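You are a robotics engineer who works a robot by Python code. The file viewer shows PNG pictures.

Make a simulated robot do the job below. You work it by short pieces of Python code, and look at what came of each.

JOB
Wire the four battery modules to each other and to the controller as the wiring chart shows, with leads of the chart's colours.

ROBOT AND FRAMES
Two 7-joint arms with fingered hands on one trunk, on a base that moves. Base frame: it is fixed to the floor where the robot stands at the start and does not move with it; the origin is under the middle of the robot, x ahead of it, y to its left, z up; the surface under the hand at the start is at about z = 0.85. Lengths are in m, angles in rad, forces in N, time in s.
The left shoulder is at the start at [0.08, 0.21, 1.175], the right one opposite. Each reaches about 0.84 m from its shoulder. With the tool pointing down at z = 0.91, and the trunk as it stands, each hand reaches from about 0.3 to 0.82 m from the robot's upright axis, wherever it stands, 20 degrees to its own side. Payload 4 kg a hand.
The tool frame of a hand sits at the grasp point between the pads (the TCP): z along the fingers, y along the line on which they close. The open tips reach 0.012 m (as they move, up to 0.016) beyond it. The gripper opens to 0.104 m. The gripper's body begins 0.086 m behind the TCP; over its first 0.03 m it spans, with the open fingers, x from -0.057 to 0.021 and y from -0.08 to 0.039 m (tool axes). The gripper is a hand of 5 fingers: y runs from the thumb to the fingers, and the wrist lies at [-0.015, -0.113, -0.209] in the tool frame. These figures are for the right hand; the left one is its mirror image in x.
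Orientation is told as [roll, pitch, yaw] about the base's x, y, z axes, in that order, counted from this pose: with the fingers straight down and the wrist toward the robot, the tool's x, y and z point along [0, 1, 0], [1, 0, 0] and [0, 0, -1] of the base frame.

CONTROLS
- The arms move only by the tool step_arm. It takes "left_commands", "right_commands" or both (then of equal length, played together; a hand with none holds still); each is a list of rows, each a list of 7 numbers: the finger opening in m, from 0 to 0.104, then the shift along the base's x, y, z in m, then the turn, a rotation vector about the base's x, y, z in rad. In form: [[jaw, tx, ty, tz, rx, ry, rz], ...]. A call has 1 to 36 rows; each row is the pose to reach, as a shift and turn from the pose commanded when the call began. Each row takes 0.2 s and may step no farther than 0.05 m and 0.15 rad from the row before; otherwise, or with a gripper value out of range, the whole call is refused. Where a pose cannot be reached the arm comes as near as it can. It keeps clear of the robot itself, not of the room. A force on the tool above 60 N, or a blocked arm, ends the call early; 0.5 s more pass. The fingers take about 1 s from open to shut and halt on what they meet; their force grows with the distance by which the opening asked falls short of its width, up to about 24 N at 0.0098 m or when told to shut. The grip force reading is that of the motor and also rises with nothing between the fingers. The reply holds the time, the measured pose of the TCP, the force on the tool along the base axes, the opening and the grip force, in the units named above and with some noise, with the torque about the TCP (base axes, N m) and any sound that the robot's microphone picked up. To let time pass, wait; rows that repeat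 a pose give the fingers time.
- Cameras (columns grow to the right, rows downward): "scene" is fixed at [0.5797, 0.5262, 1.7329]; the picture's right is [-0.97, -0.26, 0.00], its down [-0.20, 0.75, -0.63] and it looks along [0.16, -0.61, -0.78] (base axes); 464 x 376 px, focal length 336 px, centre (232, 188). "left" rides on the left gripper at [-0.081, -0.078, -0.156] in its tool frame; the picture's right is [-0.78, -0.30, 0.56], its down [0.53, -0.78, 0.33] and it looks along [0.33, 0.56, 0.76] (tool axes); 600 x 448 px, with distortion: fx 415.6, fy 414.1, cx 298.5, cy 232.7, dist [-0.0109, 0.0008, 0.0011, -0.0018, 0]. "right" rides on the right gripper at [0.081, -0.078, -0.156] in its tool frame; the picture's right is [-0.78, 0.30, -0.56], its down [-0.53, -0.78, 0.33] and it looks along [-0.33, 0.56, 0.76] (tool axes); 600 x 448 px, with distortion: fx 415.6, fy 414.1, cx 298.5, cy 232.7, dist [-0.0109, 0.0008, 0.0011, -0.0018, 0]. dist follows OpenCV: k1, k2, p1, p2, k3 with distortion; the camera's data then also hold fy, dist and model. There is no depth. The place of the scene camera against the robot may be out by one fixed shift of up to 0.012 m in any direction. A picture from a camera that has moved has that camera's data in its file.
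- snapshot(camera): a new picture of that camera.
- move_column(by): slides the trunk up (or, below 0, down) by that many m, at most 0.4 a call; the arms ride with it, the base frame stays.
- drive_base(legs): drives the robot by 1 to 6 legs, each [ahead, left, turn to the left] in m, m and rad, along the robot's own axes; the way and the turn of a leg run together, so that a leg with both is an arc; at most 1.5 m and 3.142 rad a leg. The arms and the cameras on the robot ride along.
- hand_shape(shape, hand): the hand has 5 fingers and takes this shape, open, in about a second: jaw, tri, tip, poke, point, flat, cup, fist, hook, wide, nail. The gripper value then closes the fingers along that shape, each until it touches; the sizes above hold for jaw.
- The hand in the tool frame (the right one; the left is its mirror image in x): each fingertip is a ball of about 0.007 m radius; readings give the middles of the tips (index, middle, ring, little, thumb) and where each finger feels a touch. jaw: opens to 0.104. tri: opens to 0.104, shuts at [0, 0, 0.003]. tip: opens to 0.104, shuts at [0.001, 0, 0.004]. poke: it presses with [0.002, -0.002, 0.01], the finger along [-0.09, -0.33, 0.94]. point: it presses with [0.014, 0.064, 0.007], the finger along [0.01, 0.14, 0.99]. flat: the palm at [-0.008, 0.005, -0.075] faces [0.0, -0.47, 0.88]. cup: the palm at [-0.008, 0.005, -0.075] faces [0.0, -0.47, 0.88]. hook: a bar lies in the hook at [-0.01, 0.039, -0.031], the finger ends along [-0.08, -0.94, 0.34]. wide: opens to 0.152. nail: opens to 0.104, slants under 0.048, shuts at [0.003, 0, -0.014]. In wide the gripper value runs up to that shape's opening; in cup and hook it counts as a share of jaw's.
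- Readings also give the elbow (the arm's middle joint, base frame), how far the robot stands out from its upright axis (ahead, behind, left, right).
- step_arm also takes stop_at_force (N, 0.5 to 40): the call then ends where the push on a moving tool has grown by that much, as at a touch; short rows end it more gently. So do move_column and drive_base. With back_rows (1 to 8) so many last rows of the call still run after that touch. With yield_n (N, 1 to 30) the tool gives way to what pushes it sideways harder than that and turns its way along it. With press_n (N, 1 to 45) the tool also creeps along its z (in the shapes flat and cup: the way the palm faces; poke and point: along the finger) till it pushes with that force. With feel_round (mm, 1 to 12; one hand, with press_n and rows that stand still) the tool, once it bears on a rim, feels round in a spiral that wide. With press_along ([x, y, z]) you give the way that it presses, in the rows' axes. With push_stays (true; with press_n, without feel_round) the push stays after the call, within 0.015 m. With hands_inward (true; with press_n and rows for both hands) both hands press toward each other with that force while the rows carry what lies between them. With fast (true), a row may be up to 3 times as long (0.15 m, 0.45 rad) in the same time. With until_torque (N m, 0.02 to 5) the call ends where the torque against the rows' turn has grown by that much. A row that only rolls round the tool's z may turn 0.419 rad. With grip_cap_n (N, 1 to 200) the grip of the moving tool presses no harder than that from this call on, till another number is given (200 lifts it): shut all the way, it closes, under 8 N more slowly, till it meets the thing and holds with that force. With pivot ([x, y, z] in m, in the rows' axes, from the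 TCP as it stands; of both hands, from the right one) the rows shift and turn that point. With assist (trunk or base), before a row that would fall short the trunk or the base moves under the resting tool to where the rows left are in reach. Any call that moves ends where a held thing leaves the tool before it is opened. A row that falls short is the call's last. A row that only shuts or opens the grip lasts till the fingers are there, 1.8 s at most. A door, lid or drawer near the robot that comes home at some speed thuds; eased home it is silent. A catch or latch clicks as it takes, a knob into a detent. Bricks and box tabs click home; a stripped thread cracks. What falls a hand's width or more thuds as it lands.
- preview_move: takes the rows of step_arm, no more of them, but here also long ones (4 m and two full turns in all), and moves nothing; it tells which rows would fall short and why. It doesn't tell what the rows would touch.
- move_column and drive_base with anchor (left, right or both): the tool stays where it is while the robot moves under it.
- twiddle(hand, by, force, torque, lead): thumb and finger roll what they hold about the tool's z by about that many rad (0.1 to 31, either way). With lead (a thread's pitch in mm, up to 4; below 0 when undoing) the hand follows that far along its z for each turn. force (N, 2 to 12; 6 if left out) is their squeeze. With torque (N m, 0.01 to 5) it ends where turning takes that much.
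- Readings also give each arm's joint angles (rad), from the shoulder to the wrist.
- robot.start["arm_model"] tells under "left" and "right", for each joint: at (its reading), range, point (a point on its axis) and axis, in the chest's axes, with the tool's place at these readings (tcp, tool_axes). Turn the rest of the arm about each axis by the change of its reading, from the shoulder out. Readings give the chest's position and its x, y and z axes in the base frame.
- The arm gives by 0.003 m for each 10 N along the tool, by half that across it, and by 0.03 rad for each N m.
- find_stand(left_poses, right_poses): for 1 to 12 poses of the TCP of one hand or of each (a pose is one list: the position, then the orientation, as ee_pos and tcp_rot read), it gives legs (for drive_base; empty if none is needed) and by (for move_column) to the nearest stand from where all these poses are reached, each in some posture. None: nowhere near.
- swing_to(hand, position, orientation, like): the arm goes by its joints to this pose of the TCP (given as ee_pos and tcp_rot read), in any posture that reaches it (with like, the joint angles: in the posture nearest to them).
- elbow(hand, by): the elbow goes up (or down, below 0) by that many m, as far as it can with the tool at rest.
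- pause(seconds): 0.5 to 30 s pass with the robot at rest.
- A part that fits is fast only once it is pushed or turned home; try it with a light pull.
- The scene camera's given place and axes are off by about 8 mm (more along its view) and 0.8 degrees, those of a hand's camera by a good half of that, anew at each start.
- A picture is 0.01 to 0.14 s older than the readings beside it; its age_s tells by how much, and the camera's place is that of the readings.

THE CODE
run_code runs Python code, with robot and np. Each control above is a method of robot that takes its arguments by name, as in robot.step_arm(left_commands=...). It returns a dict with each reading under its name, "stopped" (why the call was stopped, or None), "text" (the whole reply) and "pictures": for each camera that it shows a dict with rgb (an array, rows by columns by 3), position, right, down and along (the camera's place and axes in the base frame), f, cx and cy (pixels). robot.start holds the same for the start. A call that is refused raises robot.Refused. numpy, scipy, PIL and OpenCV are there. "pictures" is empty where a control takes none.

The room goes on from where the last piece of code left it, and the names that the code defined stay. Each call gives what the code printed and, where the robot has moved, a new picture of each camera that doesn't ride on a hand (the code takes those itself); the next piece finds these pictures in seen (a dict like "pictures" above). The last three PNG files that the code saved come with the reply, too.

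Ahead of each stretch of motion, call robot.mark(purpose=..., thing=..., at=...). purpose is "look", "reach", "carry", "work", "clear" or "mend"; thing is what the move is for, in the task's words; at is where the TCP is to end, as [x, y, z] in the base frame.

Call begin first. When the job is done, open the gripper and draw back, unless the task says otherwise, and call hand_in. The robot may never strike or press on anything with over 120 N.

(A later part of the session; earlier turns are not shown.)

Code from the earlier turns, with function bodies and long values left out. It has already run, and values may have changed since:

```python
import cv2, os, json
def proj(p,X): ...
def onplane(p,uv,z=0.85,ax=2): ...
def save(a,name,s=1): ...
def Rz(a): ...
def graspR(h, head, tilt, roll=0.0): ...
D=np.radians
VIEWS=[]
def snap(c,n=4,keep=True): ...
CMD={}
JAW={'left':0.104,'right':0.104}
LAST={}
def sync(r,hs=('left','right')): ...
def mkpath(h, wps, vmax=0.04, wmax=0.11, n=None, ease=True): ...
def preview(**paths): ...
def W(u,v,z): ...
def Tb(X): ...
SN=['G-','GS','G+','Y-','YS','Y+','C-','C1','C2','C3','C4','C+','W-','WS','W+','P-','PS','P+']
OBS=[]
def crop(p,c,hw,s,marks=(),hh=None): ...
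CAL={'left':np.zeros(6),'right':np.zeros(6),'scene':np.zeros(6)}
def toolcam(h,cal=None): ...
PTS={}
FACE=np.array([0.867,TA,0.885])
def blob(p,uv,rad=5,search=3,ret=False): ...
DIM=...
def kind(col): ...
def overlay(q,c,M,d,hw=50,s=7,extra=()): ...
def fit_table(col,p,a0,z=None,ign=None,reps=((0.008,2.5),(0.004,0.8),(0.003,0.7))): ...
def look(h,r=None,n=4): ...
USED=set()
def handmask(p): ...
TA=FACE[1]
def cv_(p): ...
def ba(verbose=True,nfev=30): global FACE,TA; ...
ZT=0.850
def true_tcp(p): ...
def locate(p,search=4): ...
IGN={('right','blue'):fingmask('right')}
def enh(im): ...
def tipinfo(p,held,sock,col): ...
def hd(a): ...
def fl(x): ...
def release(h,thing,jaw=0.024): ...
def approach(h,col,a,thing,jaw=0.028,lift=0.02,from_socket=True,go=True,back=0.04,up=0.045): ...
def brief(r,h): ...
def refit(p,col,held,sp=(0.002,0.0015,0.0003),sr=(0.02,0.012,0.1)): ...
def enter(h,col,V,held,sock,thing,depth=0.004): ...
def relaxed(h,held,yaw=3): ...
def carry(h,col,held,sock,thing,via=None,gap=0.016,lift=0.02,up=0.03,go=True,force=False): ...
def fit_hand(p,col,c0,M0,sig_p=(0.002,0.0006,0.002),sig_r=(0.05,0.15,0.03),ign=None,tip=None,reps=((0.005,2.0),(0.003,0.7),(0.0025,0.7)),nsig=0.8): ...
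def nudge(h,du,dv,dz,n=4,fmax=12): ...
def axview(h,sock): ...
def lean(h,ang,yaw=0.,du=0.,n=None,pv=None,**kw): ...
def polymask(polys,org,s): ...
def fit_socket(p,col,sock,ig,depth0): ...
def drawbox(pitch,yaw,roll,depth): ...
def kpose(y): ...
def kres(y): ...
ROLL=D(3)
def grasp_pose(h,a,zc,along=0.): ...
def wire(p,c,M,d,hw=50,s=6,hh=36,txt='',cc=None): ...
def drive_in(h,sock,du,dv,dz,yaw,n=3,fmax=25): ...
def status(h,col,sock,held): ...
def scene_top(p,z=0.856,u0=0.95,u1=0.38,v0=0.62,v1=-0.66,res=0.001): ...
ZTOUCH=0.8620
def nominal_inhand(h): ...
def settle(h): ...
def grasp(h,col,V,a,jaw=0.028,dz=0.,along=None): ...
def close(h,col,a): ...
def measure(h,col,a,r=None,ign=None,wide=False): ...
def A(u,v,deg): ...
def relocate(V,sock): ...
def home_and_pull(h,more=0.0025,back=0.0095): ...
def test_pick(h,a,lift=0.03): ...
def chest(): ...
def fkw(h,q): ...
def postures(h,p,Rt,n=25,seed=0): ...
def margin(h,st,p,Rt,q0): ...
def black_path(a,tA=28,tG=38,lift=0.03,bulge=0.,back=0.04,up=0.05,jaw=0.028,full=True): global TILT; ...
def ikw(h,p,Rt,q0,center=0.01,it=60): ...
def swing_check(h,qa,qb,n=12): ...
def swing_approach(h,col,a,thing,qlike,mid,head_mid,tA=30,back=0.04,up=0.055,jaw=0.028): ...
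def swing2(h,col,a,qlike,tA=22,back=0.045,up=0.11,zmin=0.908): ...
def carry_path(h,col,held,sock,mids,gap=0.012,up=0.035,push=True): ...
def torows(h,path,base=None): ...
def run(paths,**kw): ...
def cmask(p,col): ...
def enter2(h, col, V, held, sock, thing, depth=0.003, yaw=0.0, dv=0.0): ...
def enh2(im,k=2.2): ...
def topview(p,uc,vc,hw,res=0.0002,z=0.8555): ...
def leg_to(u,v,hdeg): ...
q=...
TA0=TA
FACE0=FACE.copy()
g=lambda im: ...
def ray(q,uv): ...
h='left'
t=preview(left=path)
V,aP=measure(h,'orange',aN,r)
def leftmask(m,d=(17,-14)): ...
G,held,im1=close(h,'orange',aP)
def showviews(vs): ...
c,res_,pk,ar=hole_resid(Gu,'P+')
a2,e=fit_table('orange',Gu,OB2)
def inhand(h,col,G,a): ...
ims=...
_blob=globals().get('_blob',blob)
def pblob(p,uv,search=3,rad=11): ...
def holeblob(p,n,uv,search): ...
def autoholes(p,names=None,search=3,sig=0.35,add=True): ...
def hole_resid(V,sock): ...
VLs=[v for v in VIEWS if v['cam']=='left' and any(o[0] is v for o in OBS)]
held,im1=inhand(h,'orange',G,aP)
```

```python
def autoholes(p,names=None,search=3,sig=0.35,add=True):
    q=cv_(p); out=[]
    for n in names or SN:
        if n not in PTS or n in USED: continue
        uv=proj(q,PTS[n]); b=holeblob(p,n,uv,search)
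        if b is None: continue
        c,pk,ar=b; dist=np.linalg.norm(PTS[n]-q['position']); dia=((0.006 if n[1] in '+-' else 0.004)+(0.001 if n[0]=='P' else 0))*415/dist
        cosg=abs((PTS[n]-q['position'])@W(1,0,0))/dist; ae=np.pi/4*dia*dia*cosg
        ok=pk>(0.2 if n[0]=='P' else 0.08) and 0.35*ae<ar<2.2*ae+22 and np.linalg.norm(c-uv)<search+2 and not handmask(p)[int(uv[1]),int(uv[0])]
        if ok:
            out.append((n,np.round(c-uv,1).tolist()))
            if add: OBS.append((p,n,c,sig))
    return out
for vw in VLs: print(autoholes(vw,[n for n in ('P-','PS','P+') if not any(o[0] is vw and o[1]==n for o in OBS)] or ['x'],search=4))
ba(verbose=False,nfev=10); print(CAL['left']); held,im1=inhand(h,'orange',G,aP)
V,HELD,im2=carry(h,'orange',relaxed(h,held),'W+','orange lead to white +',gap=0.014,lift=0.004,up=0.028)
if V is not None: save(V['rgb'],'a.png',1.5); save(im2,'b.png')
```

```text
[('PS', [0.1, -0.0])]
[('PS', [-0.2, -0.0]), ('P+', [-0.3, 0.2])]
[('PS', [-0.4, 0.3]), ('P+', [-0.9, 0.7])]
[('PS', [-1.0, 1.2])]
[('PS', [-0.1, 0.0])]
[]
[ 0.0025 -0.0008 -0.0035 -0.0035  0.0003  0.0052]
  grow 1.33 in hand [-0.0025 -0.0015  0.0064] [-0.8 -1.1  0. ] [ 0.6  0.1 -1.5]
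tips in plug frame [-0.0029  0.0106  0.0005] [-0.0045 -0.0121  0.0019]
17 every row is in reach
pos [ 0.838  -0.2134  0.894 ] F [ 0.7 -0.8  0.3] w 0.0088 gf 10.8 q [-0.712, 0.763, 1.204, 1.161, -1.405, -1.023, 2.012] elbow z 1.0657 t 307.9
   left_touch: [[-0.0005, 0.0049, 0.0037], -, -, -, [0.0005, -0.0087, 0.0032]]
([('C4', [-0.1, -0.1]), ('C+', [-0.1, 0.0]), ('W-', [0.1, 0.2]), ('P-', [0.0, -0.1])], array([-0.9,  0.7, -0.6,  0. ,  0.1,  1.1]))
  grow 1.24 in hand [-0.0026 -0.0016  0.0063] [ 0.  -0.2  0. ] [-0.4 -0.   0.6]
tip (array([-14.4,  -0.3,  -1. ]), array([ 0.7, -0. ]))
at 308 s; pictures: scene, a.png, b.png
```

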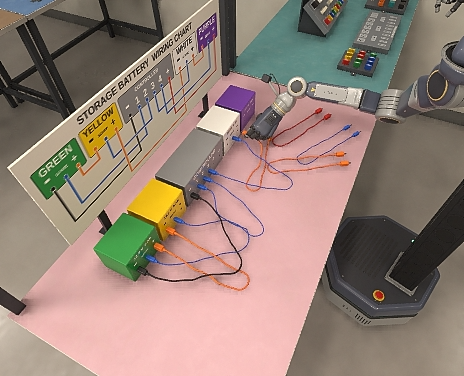

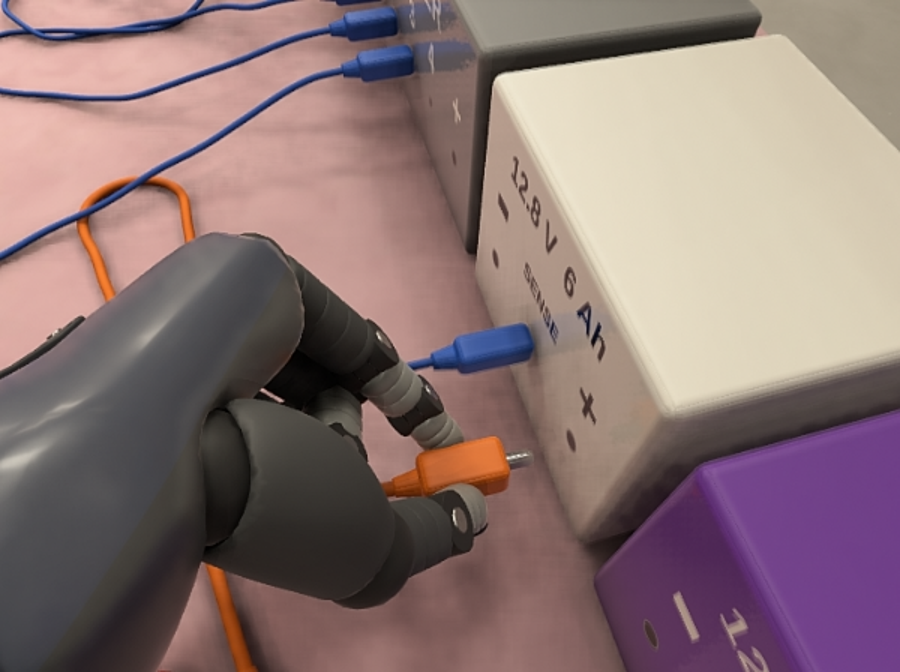

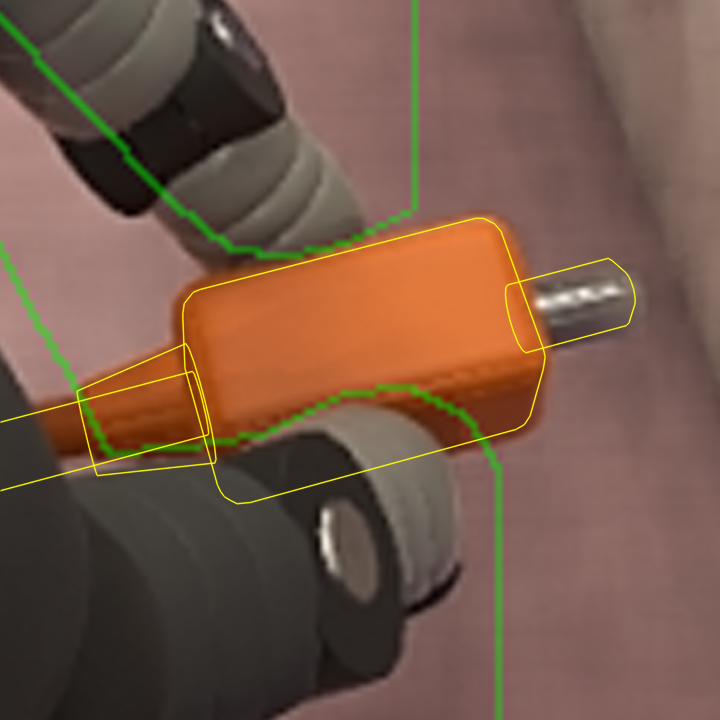

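```python
relocate(V,'W+'); print(tipinfo(V,HELD,'W+','orange'))
E,H2,im1,F,ti,slip=enter(h,'orange',V,HELD,'W+','orange lead into white +',depth=0.003)
save(im1,'b.png'); save(axview(h,'W+'),'a.png'); print(F,slip)
```

```text
target hole [-0.4 -0.5] 0.49 50
view offset [-0.9  0.6 -0.6  0.3  0.   1.1] left [0.3 0.4]
(array([-14.4,  -0.4,  -1. ]), array([ 0.7, -0. ]))
pos [ 0.8546 -0.2139  0.8955] F [-3.6  0.8 -0.1] w 0.0089 gf 22.3 q [-0.642, 0.794, 1.171, 1.087, -1.429, -1.007, 2.019] elbow z 1.0691 t 310.0
   left_touch: [[-0.0017, 0.0061, 0.0039], -, -, -, [0.0001, -0.0082, 0.0032]]
  grow 1.25 in hand [-0.0023 -0.0015  0.0061] [-0.4  0.1  0. ] [-0.1  0.1 -0.3]
tip (array([ 0.7,  2.6, -0.6]), array([-0.2, -0.2]))
tips [-0.001, 0.0088, 0.0043] [-0.0002, -0.0141, 0.0029] torque [ 0.004  -0.0196 -0.01  ]
[-3.6301  0.7953 -0.1   ] -0.00038343406848365553
at 310 s; pictures: scene, b.png, a.png
```

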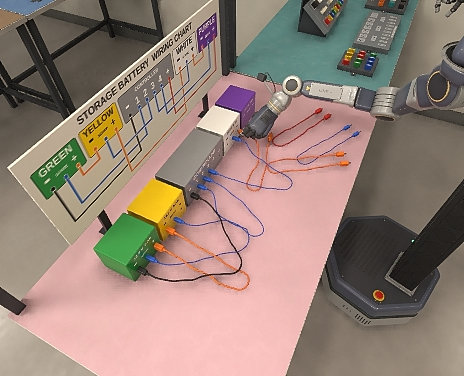

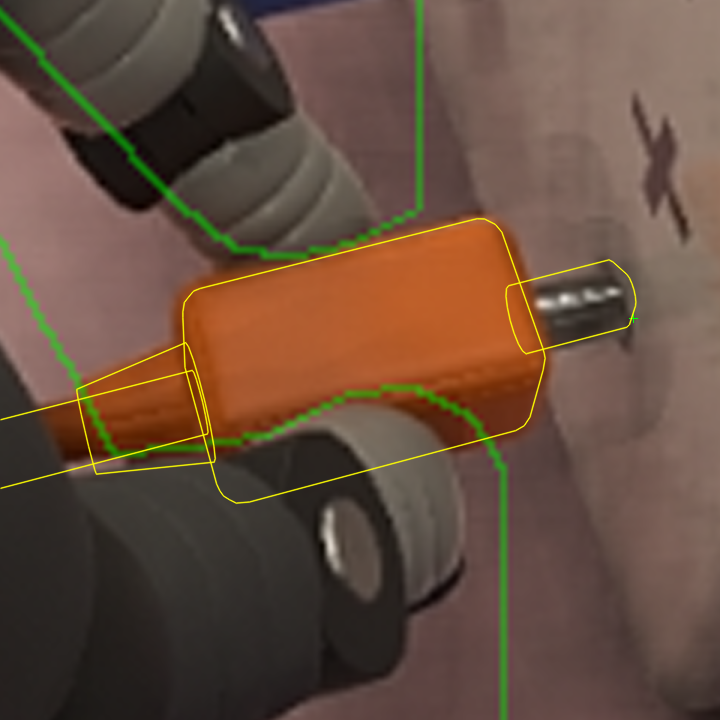

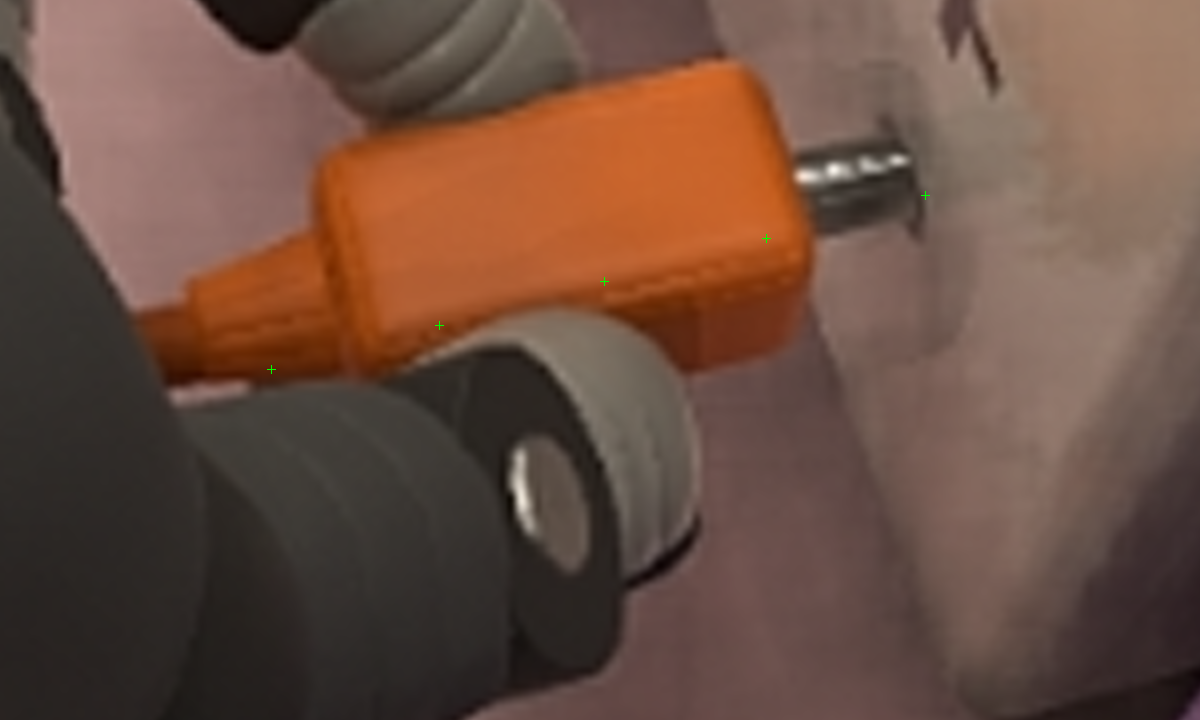

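```python
def axview(h,sock,col=None,held=None):
    E=look(h,None,4); was=sock in USED; USED.add(sock); lo=locate(E)
    if not was: USED.discard(sock)
    q=cv_(E); m=PTS[sock]
    if held is not None:
        h2,_=refit(E,col,held,sp=(0.003,0.002,0.0003),sr=(0.02,0.012,0.15)); print('holes',len(lo[0]),'tip',tipinfo(E,h2,sock,col))
    im=crop(E,(285 if h=='right' else 305,328 if h=='right' else 314),75,8,marks=[proj(q,m-W(s,0,0)) for s in (0,0.01,0.02,0.03,0.04)],hh=45)
    print('tips',LAST[h+'_fingertips'][0],LAST[h+'_fingertips'][4],'torque',Tb(LAST[h+'_torque'])); return im
i0=axview(h,'W+','orange',H2)
r=drive_in(h,'W+',0.006,-0.001,0,D(3))
i1=axview(h,'W+','orange',H2); save(np.vstack([i0,i1]),'a.png',0.8)
```

```text
grow 1.23 in hand [-0.0023 -0.0015  0.006 ] [-0. -0.  0.] [-0.2  0.1  0.1]
holes 3 tip (array([ 1.5,  1.1, -0.1]), array([-0. , -0.3]))
tips [-0.001, 0.0088, 0.0043] [-0.0002, -0.0141, 0.0029] torque [ 0.004  -0.0196 -0.01  ]
pos [ 0.8585 -0.2149  0.8947] F [-9.5  1.3  0.3] w 0.0075 gf 23.5 q [-0.606, 0.82, 1.143, 1.021, -1.482, -1.045, 2.1] elbow z 1.0756 t 310.9
   left_touch: [[-0.0007, 0.0062, 0.0038], -, -, -, [0.0005, -0.0093, 0.0026]]
  grow 1.17 in hand [-0.0012 -0.0014  0.0052] [-1.4  0.1  0. ] [-0.   0.2 -3.3]
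holes 2 tip (array([4.1, 0.8, 0.1]), array([-0.6, -0.4]))
tips [-0.001, 0.0099, 0.0034] [0.0022, -0.0127, 0.0016] torque [0.0098 0.002  0.01  ]
at 311 s; pictures: scene, a.png
```

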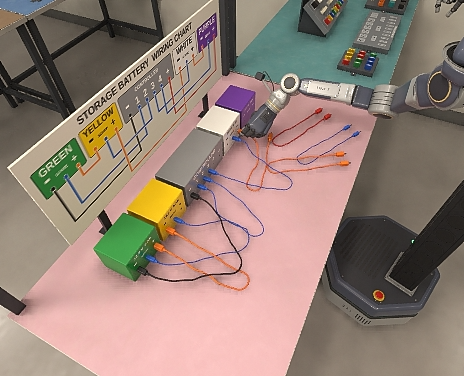

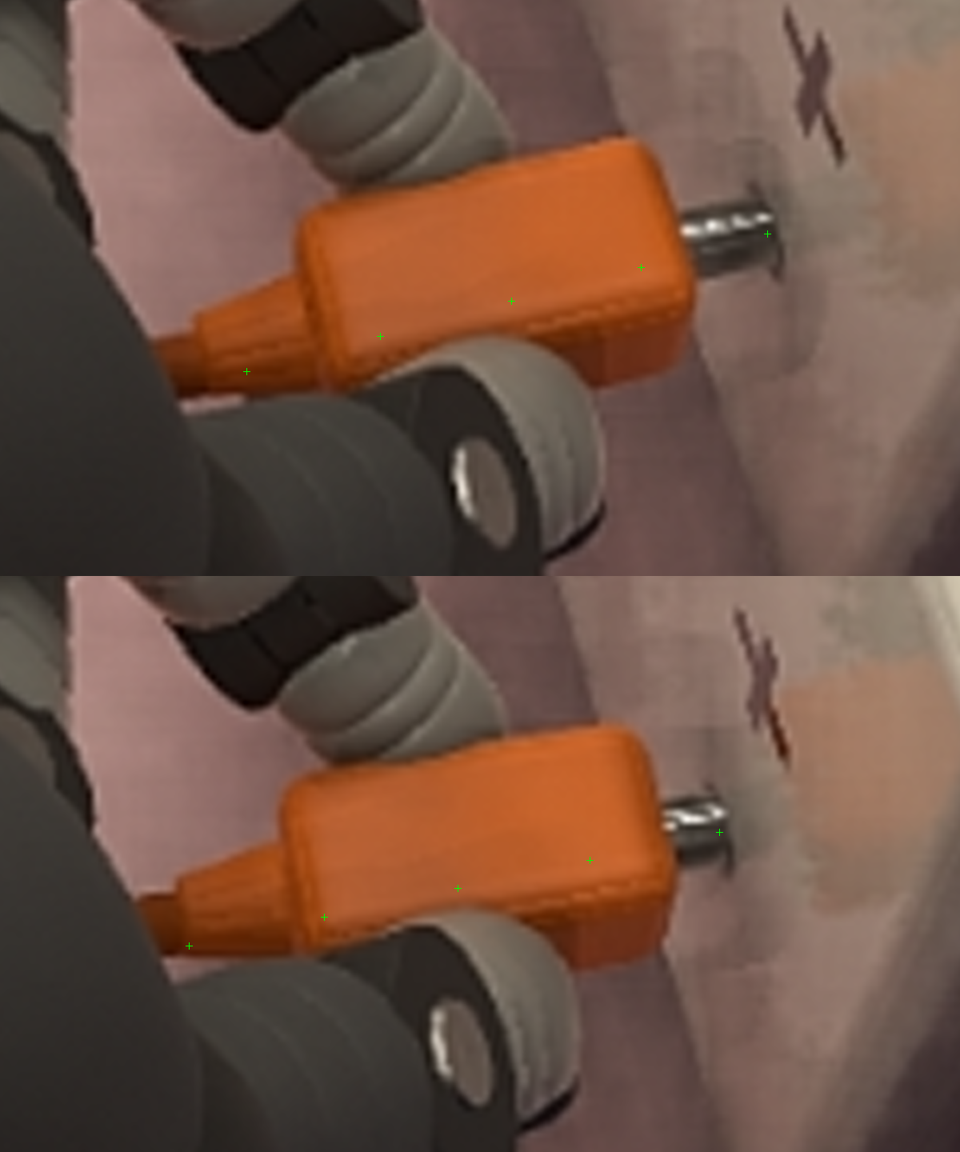

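```python
r=drive_in(h,'W+',0.0068,-0.0008,0,D(2.5))
if 'snap' in r['text']:
    r=home_and_pull(h); USED.add('W+')
i1=axview(h,'W+','orange',H2); save(i1,'a.png',0.8)
```

```text
pos [ 0.8624 -0.2151  0.895 ] F [-13.1   1.7   2. ] w 0.0071 gf 24.0 q [-0.564, 0.852, 1.121, 0.949, -1.522, -1.079, 2.166] elbow z 1.0847 t 312.0
   left_touch: [[-0.0003, 0.0062, 0.0038], -, -, -, [0.0017, -0.0085, 0.0022]]
   heard: snap
pos [ 0.861  -0.2157  0.8962] F [-1.5  2.   0.9] w 0.0071 gf 24.3 q [-0.586, 0.836, 1.124, 0.981, -1.508, -1.077, 2.159] elbow z 1.0786 t 312.9
   left_touch: [[-0.0007, 0.0059, 0.0042], -, -, -, [0.0003, -0.0088, 0.0026]]
  grow 1.21 in hand [-0.0021 -0.0013  0.0059] [-0.3  0.2  0.1] [ 0.4  0.2 -2.9]
holes 2 tip (array([ 8.8,  0.9, -0. ]), array([ 2.1, -0.3]))
tips [-0.001, 0.0099, 0.0034] [-0.0001, -0.0121, 0.0032] torque [ 0.053  -0.0097 -0.01  ]
at 313 s; pictures: scene, a.png
```

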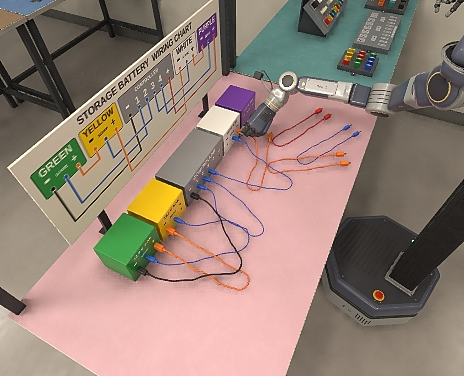

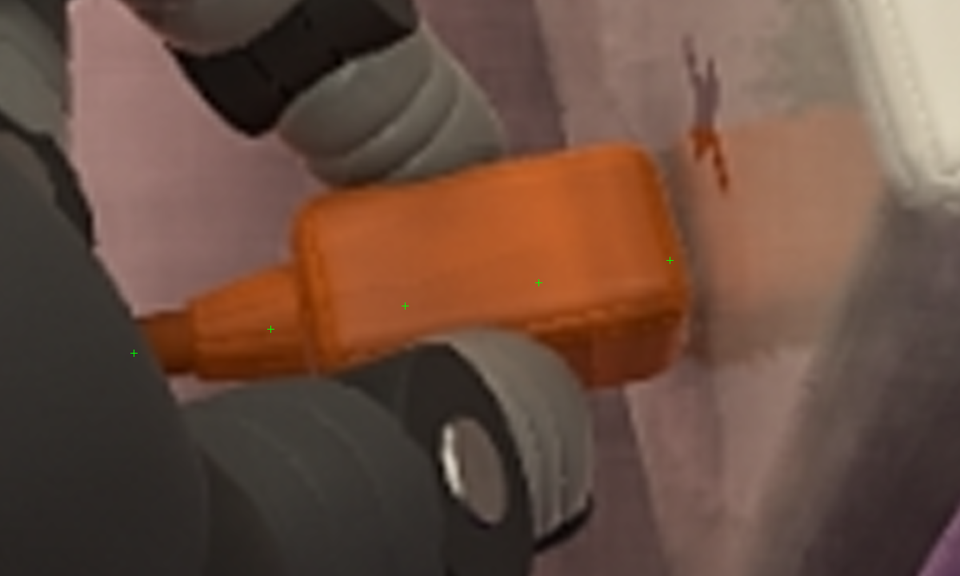

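```python
release(h,'orange lead in white +',0.024); TILT=D(33)
V,aP=approach(h,'orange',A(0.779,-0.2396,-89),'orange lead, second plug',lift=0.01,back=0.03,up=0.05)
p=snap('scene',6); save(crop(p,(255,140),45,9),'b.png')
```

```text
18 every row is in reach
pos [ 0.7796 -0.2066  0.9125] F [-0.1 -0.2  0.1] w 0.0291 gf 0.1 q [-0.18, 0.515, 0.998, 1.449, 0.302, -1.417, -0.316] elbow z 1.0225 t 319.0
holes 3 [-0.2 -0.   0.3 -0.3 -0.  -0.1]
plug [ 0.7816 -0.2354] -74.18914835707454 moved [ 3.4  3.6 14.8] err 0.698
at 319 s; pictures: scene, a.png, b.png
```

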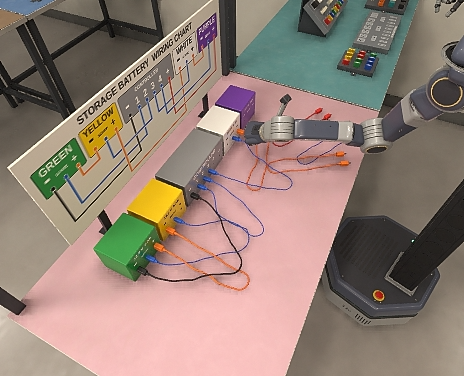

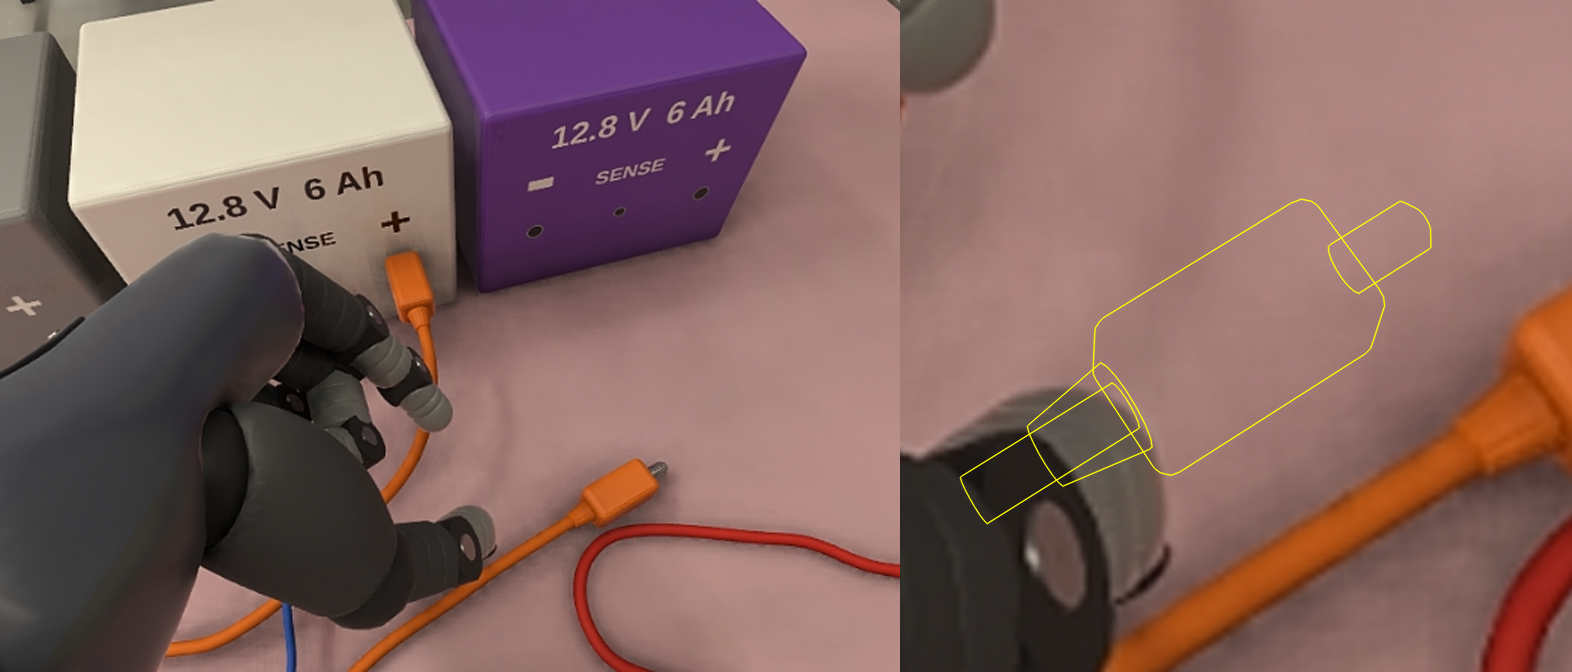

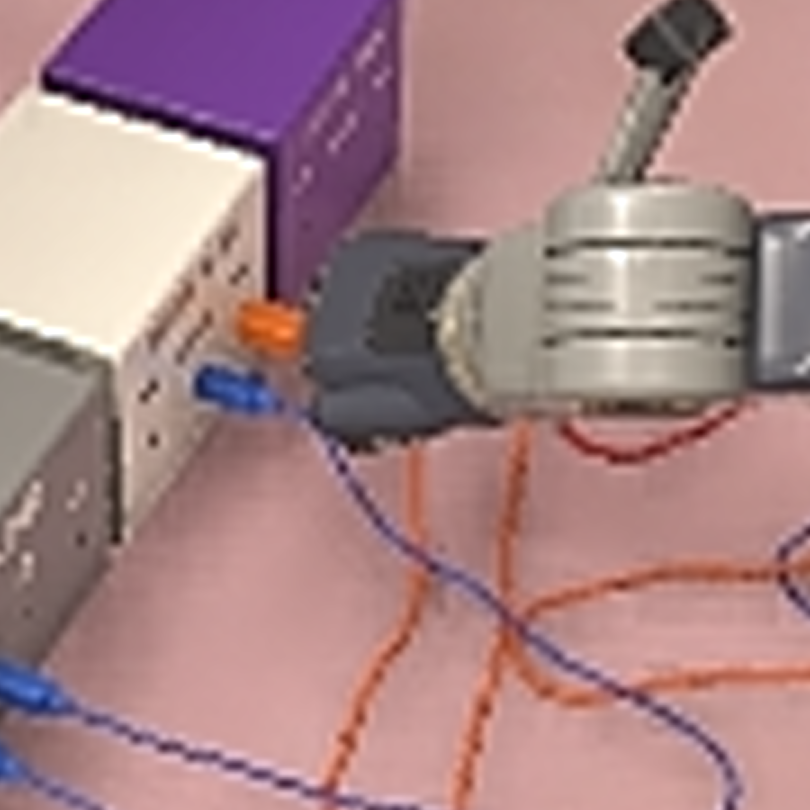

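```python
q=cv_(V); c=onplane(q,np.array([620,492])/1.5,0.857); t=onplane(q,np.array([665,467])/1.5,0.857)
aP,e=fit_table('orange',V,np.r_[c[:2],np.arctan2(t[1]-c[1],t[0]-c[0])]); print(Tb(np.r_[aP[:2],0]),np.degrees(aP[2]-TA),e)
def footprint(V,h,a,col,jaw=0.026,tilt=None,along=-0.004,hw=0.08,res=0.0002):
    uc,vc=Tb(np.r_[a[:2],0])[:2]; im=topview(V,uc,vc,hw,res=res,z=0.8535).copy()
    Rg=graspR(h,a[2],TILT if tilt is None else tilt,ROLL*(1 if h=='right' else -1)); pg,_=grasp_pose(h,a,0.86,along); pg[2]=ZTOUCH; s=1 if h=='right' else -1
    P={'ix':(0,jaw/2+0.0075,0.0037),'th':(0,-jaw/2-0.0075,0.003),'mD':(-0.009,0.004,-0.031),'mP':(-0.009,0.03,-0.028),'rD':(-0.025,0.001,-0.037),'rP':(-0.026,0.026,-0.03),'lD':(-0.038,0.001,-0.04),'lP':(-0.04,0.022,-0.032)}
    for n,x in P.items():
        X=Tb(pg+Rg@(np.array(x)*[s,1,1])); c=(int((vc+hw-X[1])/res),int((uc+hw-X[0])/res))
        cv2.circle(im,c,int(0.0075/res),(0,255,0),1); cv2.putText(im,f'{(X[2]-0.0075-ZT)*1000:.0f}',(c[0]-8,c[1]+4),0,0.45,(0,90,0))
    return im
save(np.hstack([footprint(V,h,aP,'orange'),cv2.resize(overlay(q,np.r_[aP[:2],0.857],Rz(aP[2]),DIM['pow'],50,8),(800,800))]),'a.png')
```

```text
Traceback (most recent call last):
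  File "code145", line 1, in <module>
    q=cv_(V); c=onplane(q,np.array([620,492])/1.5,0.857); t=onplane(q,np.array([665,467])/1.5,0.857)
                ~~~~~~~^^^^^^^^^^^^^^^^^^^^^^^^^^^^^^^^^
  File "code2", line 24, in onplane
    o,d=ray(p,uv); t=(z-o[ax])/d[ax]; return o+t*d
    ^^^
ValueError: too many values to unpack (expected 2)
at 319 s; pictures: none, as the robot has not moved
```

```python
import linecache, ast
def restore(name):
    for i in range(146,0,-1):
        src=''.join(linecache.getlines(f'code{i}'))
        if f'def {name}(' in src:
            for nd in ast.parse(src).body:
                if isinstance(nd,ast.FunctionDef) and nd.name==name: print(i,ast.get_source_segment(src,nd)); yield ast.get_source_segment(src,nd)
srcs=list(restore('ray')); exec(srcs[1])
# any other helper that is no longer a function?
for i in range(1,146):
    src=''.join(linecache.getlines(f'code{i}'))
    try: body=ast.parse(src).body
    except Exception: continue
    for nd in body:
        if isinstance(nd,ast.FunctionDef) and not callable(globals().get(nd.name)): print('lost',i,nd.name)
q=cv_(V); c=onplane(q,np.array([620,492])/1.5,0.857); t=onplane(q,np.array([665,467])/1.5,0.857)
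aP,e=fit_table('orange',V,np.r_[c[:2],np.arctan2(t[1]-c[1],t[0]-c[0])]); print(Tb(np.r_[aP[:2],0]),np.degrees(aP[2]-TA),e)
def footprint(V,h,a,col,jaw=0.026,tilt=None,along=-0.004,hw=0.08,res=0.0002):
    uc,vc=Tb(np.r_[a[:2],0])[:2]; im=topview(V,uc,vc,hw,res=res,z=0.8535).copy()
    Rg=graspR(h,a[2],TILT if tilt is None else tilt,ROLL*(1 if h=='right' else -1)); pg,_=grasp_pose(h,a,0.86,along); pg[2]=ZTOUCH; s=1 if h=='right' else -1
    P={'ix':(0,jaw/2+0.0075,0.0037),'th':(0,-jaw/2-0.0075,0.003),'mD':(-0.009,0.004,-0.031),'mP':(-0.009,0.03,-0.028),'rD':(-0.025,0.001,-0.037),'rP':(-0.026,0.026,-0.03),'lD':(-0.038,0.001,-0.04),'lP':(-0.04,0.022,-0.032)}
    for n,x in P.items():
        X=Tb(pg+Rg@(np.array(x)*[s,1,1])); c=(int((vc+hw-X[1])/res),int((uc+hw-X[0])/res))
        cv2.circle(im,c,int(0.0075/res),(0,255,0),1); cv2.putText(im,f'{(X[2]-0.0075-ZT)*1000:.0f}',(c[0]-8,c[1]+4),0,0.45,(0,90,0))
    return im
save(np.hstack([footprint(V,h,aP,'orange'),cv2.resize(overlay(q,np.r_[aP[:2],0.857],Rz(aP[2]),DIM['pow'],50,8),(800,800))]),'a.png')
```

```text
132 def ray(q,uv):
    x=cv2.undistortPoints(np.array([[uv]],float),np.array([[q['f'],0,q['cx']],[0,q['fy'],q['cy']],[0,0,1]]),np.array(q['dist'],float))[0,0]
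    return camR(q).T@np.r_[x,1]
2 def ray(p,uv):
    n=cv2.undistortPoints(np.array([[uv]],float),Kof(p),Dof(p))[0,0]
    d=camR(p).T@np.array([n[0],n[1],1.]); return np.array(p['position'],float),d/np.linalg.norm(d)
lost 145 footprint
[ 0.77   -0.2749  0.    ] -76.73780122256937 0.14139166649933008
at 319 s; pictures: a.png
```

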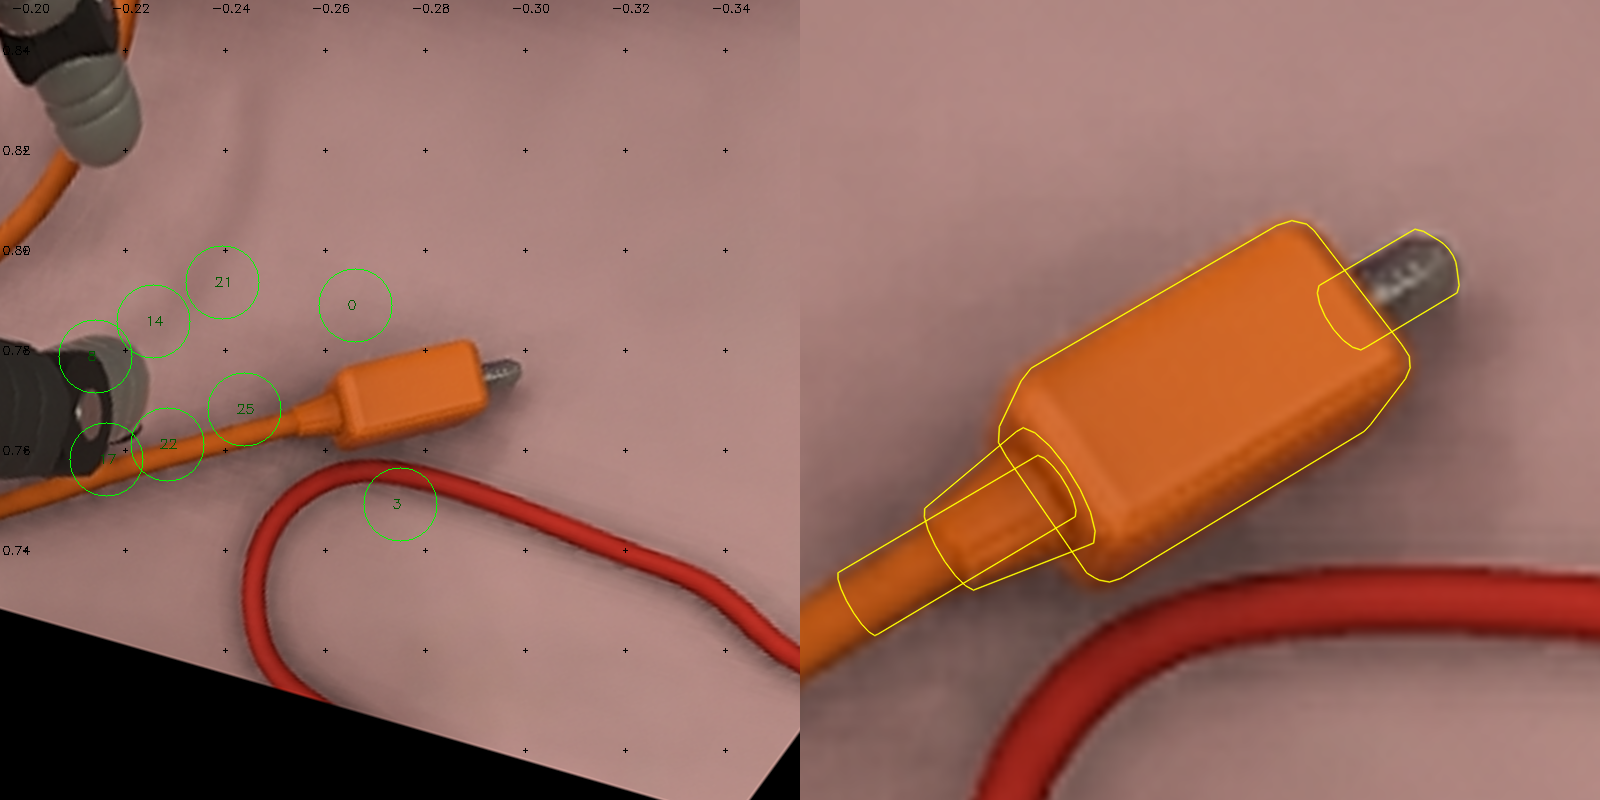

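```python
TILT=D(36); aP[2]=TA+D(-76.3)
pg,Rg=grasp_pose(h,aP,0.86,-0.004); pg[2]=ZTOUCH
off=np.clip(CMD[h][0]-true_tcp(V)[0],-0.0015,0.0015)*0.5; off[2]=0; d_=hd(aP[2]); side=np.array([-d_[1],d_[0],0]); print(Tb(side),off)
R1=graspR(h,aP[2],TILT,-D(1)); b_=pg+off+side*0.0018
path=mkpath(h,[(b_+d_*0.016+[0,0,0.028],R1,0.022),(b_+d_*0.024+[0,0,0.008],R1,0.022),(b_+d_*0.023+[0,0,0.0002],R1,0.022)],vmax=0.02)
path+=[(b_+d_*s,R1,0.022) for s in (0.018,0.011,0.004)]+[(pg+off+side*0.0008+[0,0,0.0003],graspR(h,aP[2],TILT,-D(2)),0.022)]
t=preview(left=path); assert 'every row' in t,t
robot.mark(purpose="reach",thing="orange lead, second plug",at=fl(pg))
r=run({h:path}); brief(r,h)
V2,aP2=measure(h,'orange',aP,r)
```

```text
[0.9715 0.2368 0.    ] [0.     0.0004 0.    ]
pos [ 0.7691 -0.2685  0.8617] F [ 0.5 -1.   0.7] w 0.0231 gf 0.0 q [-0.6, 0.276, 1.112, 1.489, 0.349, -0.983, 0.061] elbow z 0.9961 t 321.6
   left_touch: [[0.0049, 0.0174, 0.0109], -, -, -, -]
holes 4 [ 0.6 -2.  -1.1  0.1  0.4 -0.6]
plug [ 0.7696 -0.2744] -76.53031126846932 moved [-0.3  0.6 -0.2] err 0.166
at 322 s; pictures: scene, a.png
```

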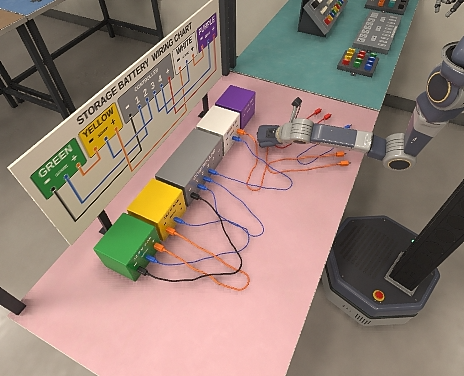

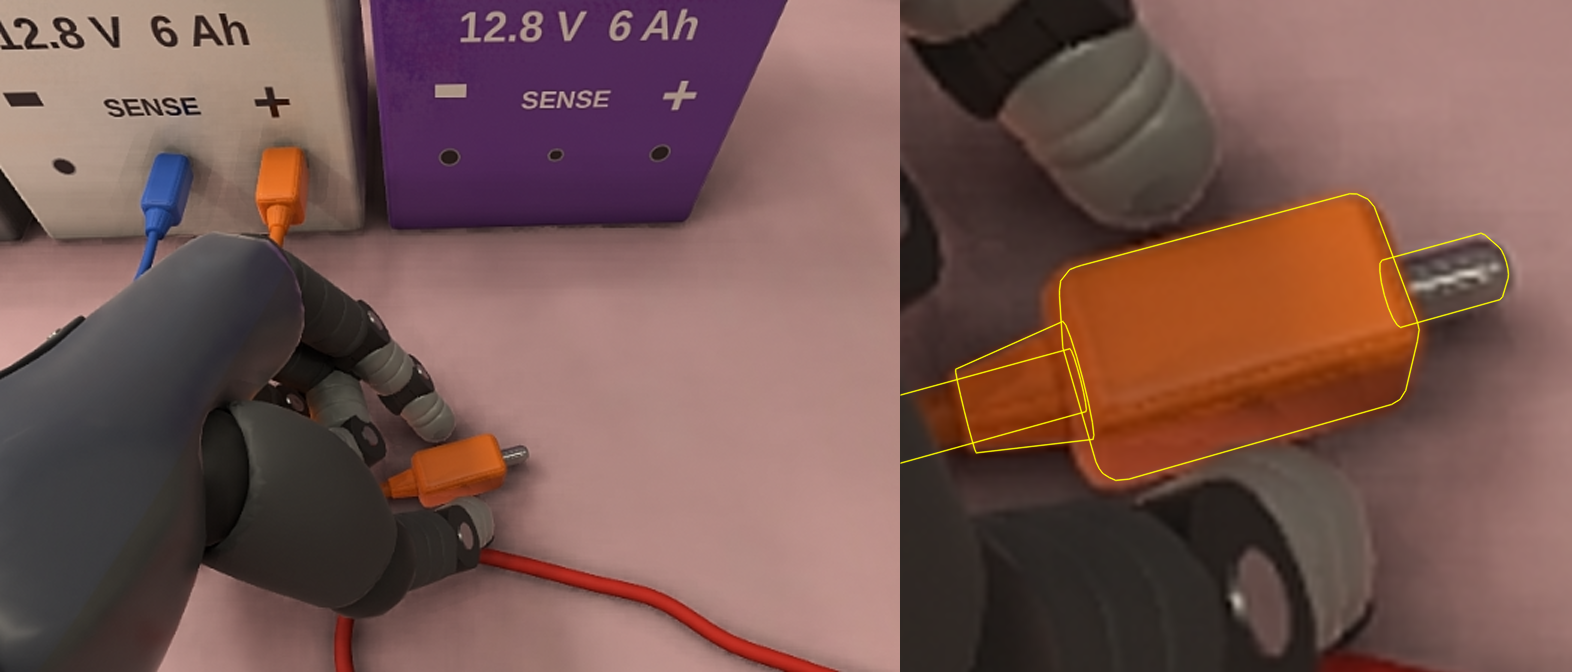

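```python
ZL=[0.8607]
def close(h,col,a):
    d=DIM[kind(col)]
    r=robot.step_arm(**{h+'_commands':[[0,0,0,0,0,0,0]]}); JAW[h]=0; sync(r,()); brief(r,h); settle(h)
    G=look(h,r,4); lo=locate(G); tp,tR=true_tcp(G); z0=CMD[h][0][2]-0.0012
    print('holes',len(lo[0]),lo[1],'tcp',Tb(tp),'pic',G['tp'][2].round(4),'read',r[h+'_ee_pos'][2],'expected',round(z0,4))
    tp[2]=np.mean([tp[2]]*(1+2*(len(lo[0])>2))+[z0,z0]) if len(lo[0])>2 else np.mean([tp[2],z0,z0,r[h+'_ee_pos'][2]-0.0005])
    c0=tR.T@(np.r_[a[:2],ZT+d['H']/2]-tp); M0=tR.T@Rz(a[2])
    c,M,x,q=fit_hand(G,col,c0,M0,sig_p=(0.003,0.003,0.0002),sig_r=(0.02,0.01,0.15),ign=IGN.get((h,kind(col)))); print('z',round(tp[2],4),'in hand',c,np.round(x[:3]*1000,1),np.round(np.degrees(x[3:]),1))
    t=np.array(r[h+'_fingertips']); print('tips in plug frame',M.T@(t[0]-c),M.T@(t[4]-c))
    return G,(c,M),overlay(q,c,M,d,60,6)
G,held,im1=close(h,'orange',aP2)
assert 0.005<LAST['left_grip_width']<0.013
V,HELD,im2=carry(h,'orange',relaxed(h,held),'P-','orange lead to purple -',gap=0.014,lift=0.008,up=0.028)
if V is not None: save(V['rgb'],'a.png',1.5); save(np.hstack([im1,im2]),'b.png')
```

```text
pos [ 0.7688 -0.2687  0.8617] F [ 0.   0.  -0.4] w 0.0123 gf 11.0 q [-0.602, 0.274, 1.112, 1.489, 0.349, -0.983, 0.061] elbow z 0.9961 t 322.9
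   left_touch: [[-0.0012, 0.0078, 0.004], -, -, -, [-0.0002, -0.0078, 0.0011]]
holes 4 [ 0.1 -1.9 -0.8  0.2  0.3 -0.5] tcp [ 0.7681 -0.2692  0.8615] pic 0.862 read 0.8617 expected 0.8611
  grow 0.95 z 0.8614 in hand [-0.0021  0.0013  0.0068] [0.3 0.9 0. ] [-0.2  0.  -1.6]
tips in plug frame [-0.0017  0.0105  0.002 ] [-0.0046 -0.0132  0.0025]
16 every row is in reach
pos [ 0.8376 -0.2781  0.8946] F [-0.2  0.1  0.5] w 0.0122 gf 10.7 q [-0.754, 0.846, 1.189, 0.991, -1.59, -1.098, 2.208] elbow z 1.0801 t 326.9
   left_touch: [[-0.0013, 0.0078, 0.0042], -, -, -, [-0.0013, -0.0072, 0.0024]]
([('C4', [-0.2, -0.4]), ('C+', [0.1, 0.6]), ('W-', [0.0, 0.1]), ('PS', [0.1, -0.1])], array([ 0. , -0.8, -1.5, -0.6,  0.3,  1. ]))
  grow 0.33 in hand [-0.0023  0.0015  0.0069] [0.2 0.2 0.1] [-1.3 -0.2  1.1]
tip (array([-13.8,  -0.8,  -1.2]), array([1.1, 0.1]))
at 327 s; pictures: scene, a.png, b.png
```

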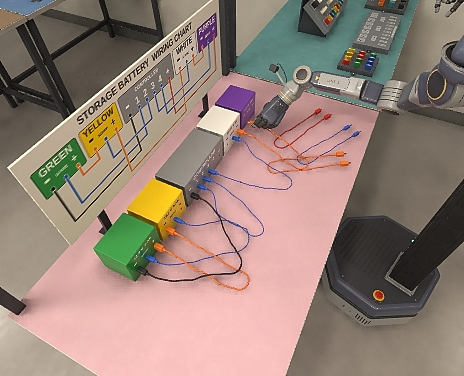

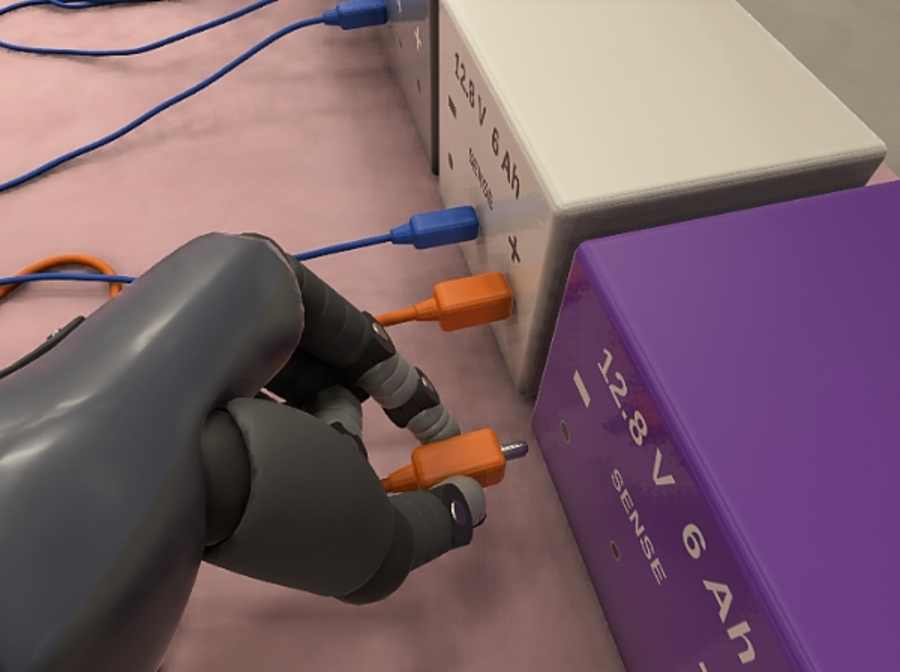

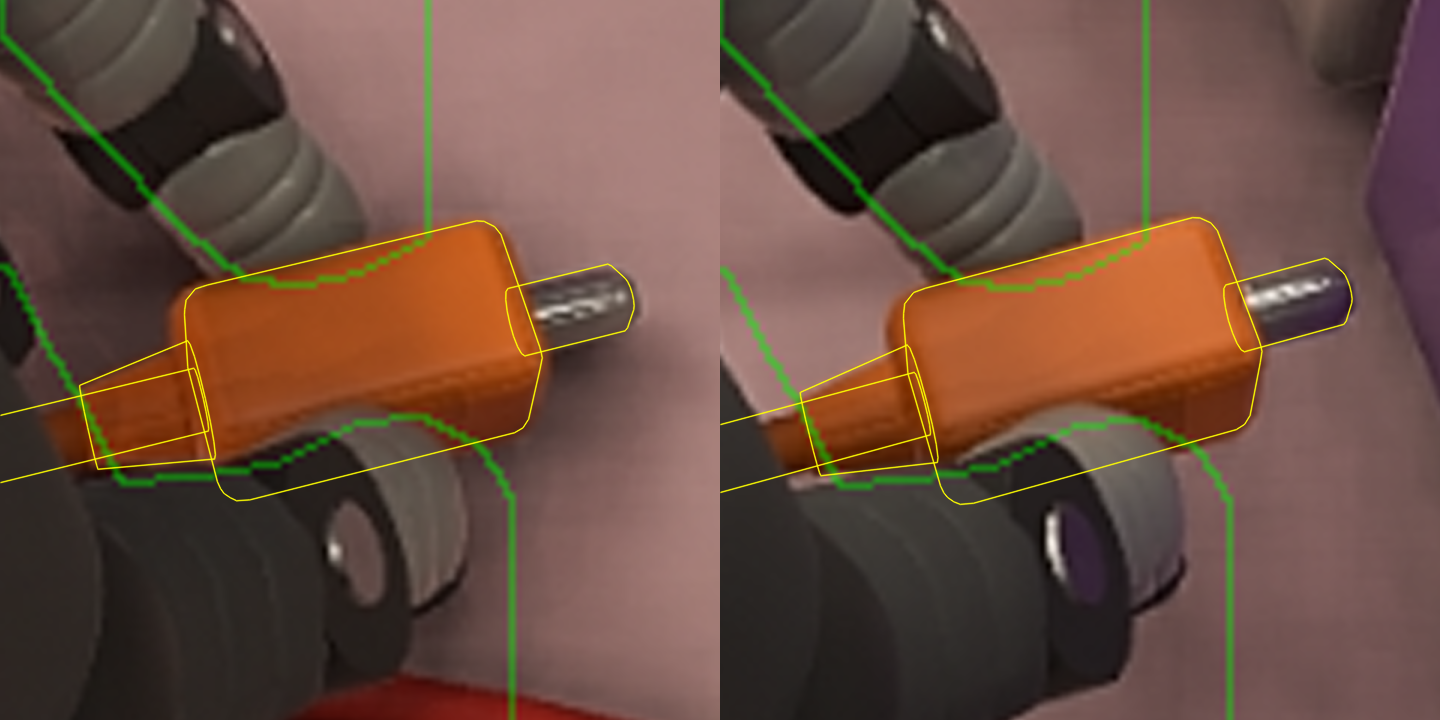

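```python
IGNL={k:IGN[('left',k)].copy() for k in ('blue','pow')}; CREF={'pow':np.array([-0.0025,-0.0015,0.0064]),'blue':np.array([-0.0006,0.0005,0.008])}
def set_ign(col,c):
    k=kind(col); q=toolcam('left'); d=proj(q,c)-proj(q,CREF[k]); d[0]*=0.5
    IGN[('left',k)]=cv2.warpAffine(IGNL[k].astype(np.uint8),np.array([[1,0,d[0]],[0,1,d[1]]],float),(600,448),flags=cv2.INTER_NEAREST)>0
set_ign('orange',held[0])
c,M,x,q=fit_hand(G,'orange',*held,sig_p=(0.003,0.003,0.00005),sig_r=(0.005,0.005,0.15),ign=IGN[('left','pow')]); print(c,np.round(x[:3]*1000,1),np.round(np.degrees(x[3:]),1))
HELD,q=refit(V,'orange',(c,M)); im2=overlay(q,*HELD,DIM['pow'],60,6)
relocate(V,'P-'); print(tipinfo(V,HELD,'P-','orange'))
E,H2,im1,F,ti,slip=enter(h,'orange',V,HELD,'P-','orange lead into purple -',depth=0.003)
save(np.hstack([im2,im1]),'b.png'); save(axview(h,'P-','orange',H2),'a.png',0.8); print(F,slip)
```

```text
grow 1.44 [-0.0018  0.001   0.0066] [-0.3 -0.3  0. ] [0.  0.1 0.7]
  grow 1.31 in hand [-0.0018  0.0012  0.0066] [-0.   0.1  0. ] [-0.4  0.   2.9]
target hole [-0.2 -0.5] 0.74 74
view offset [-0.  -1.  -1.6 -0.5  0.2  1. ] left [0.1 0.3]
(array([-14.4,  -0.3,  -1.4]), array([ 3.2, -0.1]))
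pos [ 0.8542 -0.2763  0.8956] F [-2.8  0.8  0.2] w 0.0122 gf 22.9 q [-0.705, 0.857, 1.171, 0.969, -1.571, -1.045, 2.15] elbow z 1.0839 t 328.8
   left_touch: [[-0.0005, 0.0082, 0.0039], -, -, -, [-0.0004, -0.0073, 0.0016]]
  grow 1.3 in hand [-0.0014  0.0014  0.0061] [-0.6  0.2  0. ] [ 0.2  0.3 -0.2]
tip (array([ 1.7,  2.2, -1.2]), array([-0. , -0.4]))
  grow 1.32 in hand [-0.0014  0.0014  0.0061] [-0. -0.  0.] [0.1 0.3 0.1]
holes 3 tip (array([ 1.4,  0.8, -0.2]), array([ 0.2, -0.7]))
tips [-0.001, 0.0118, 0.004] [-0.0001, -0.0122, 0.0024] torque [0.0117 0.0432 0.    ]
[-2.8063  0.758   0.2   ] -0.000634563510137605
at 329 s; pictures: scene, b.png, a.png
```

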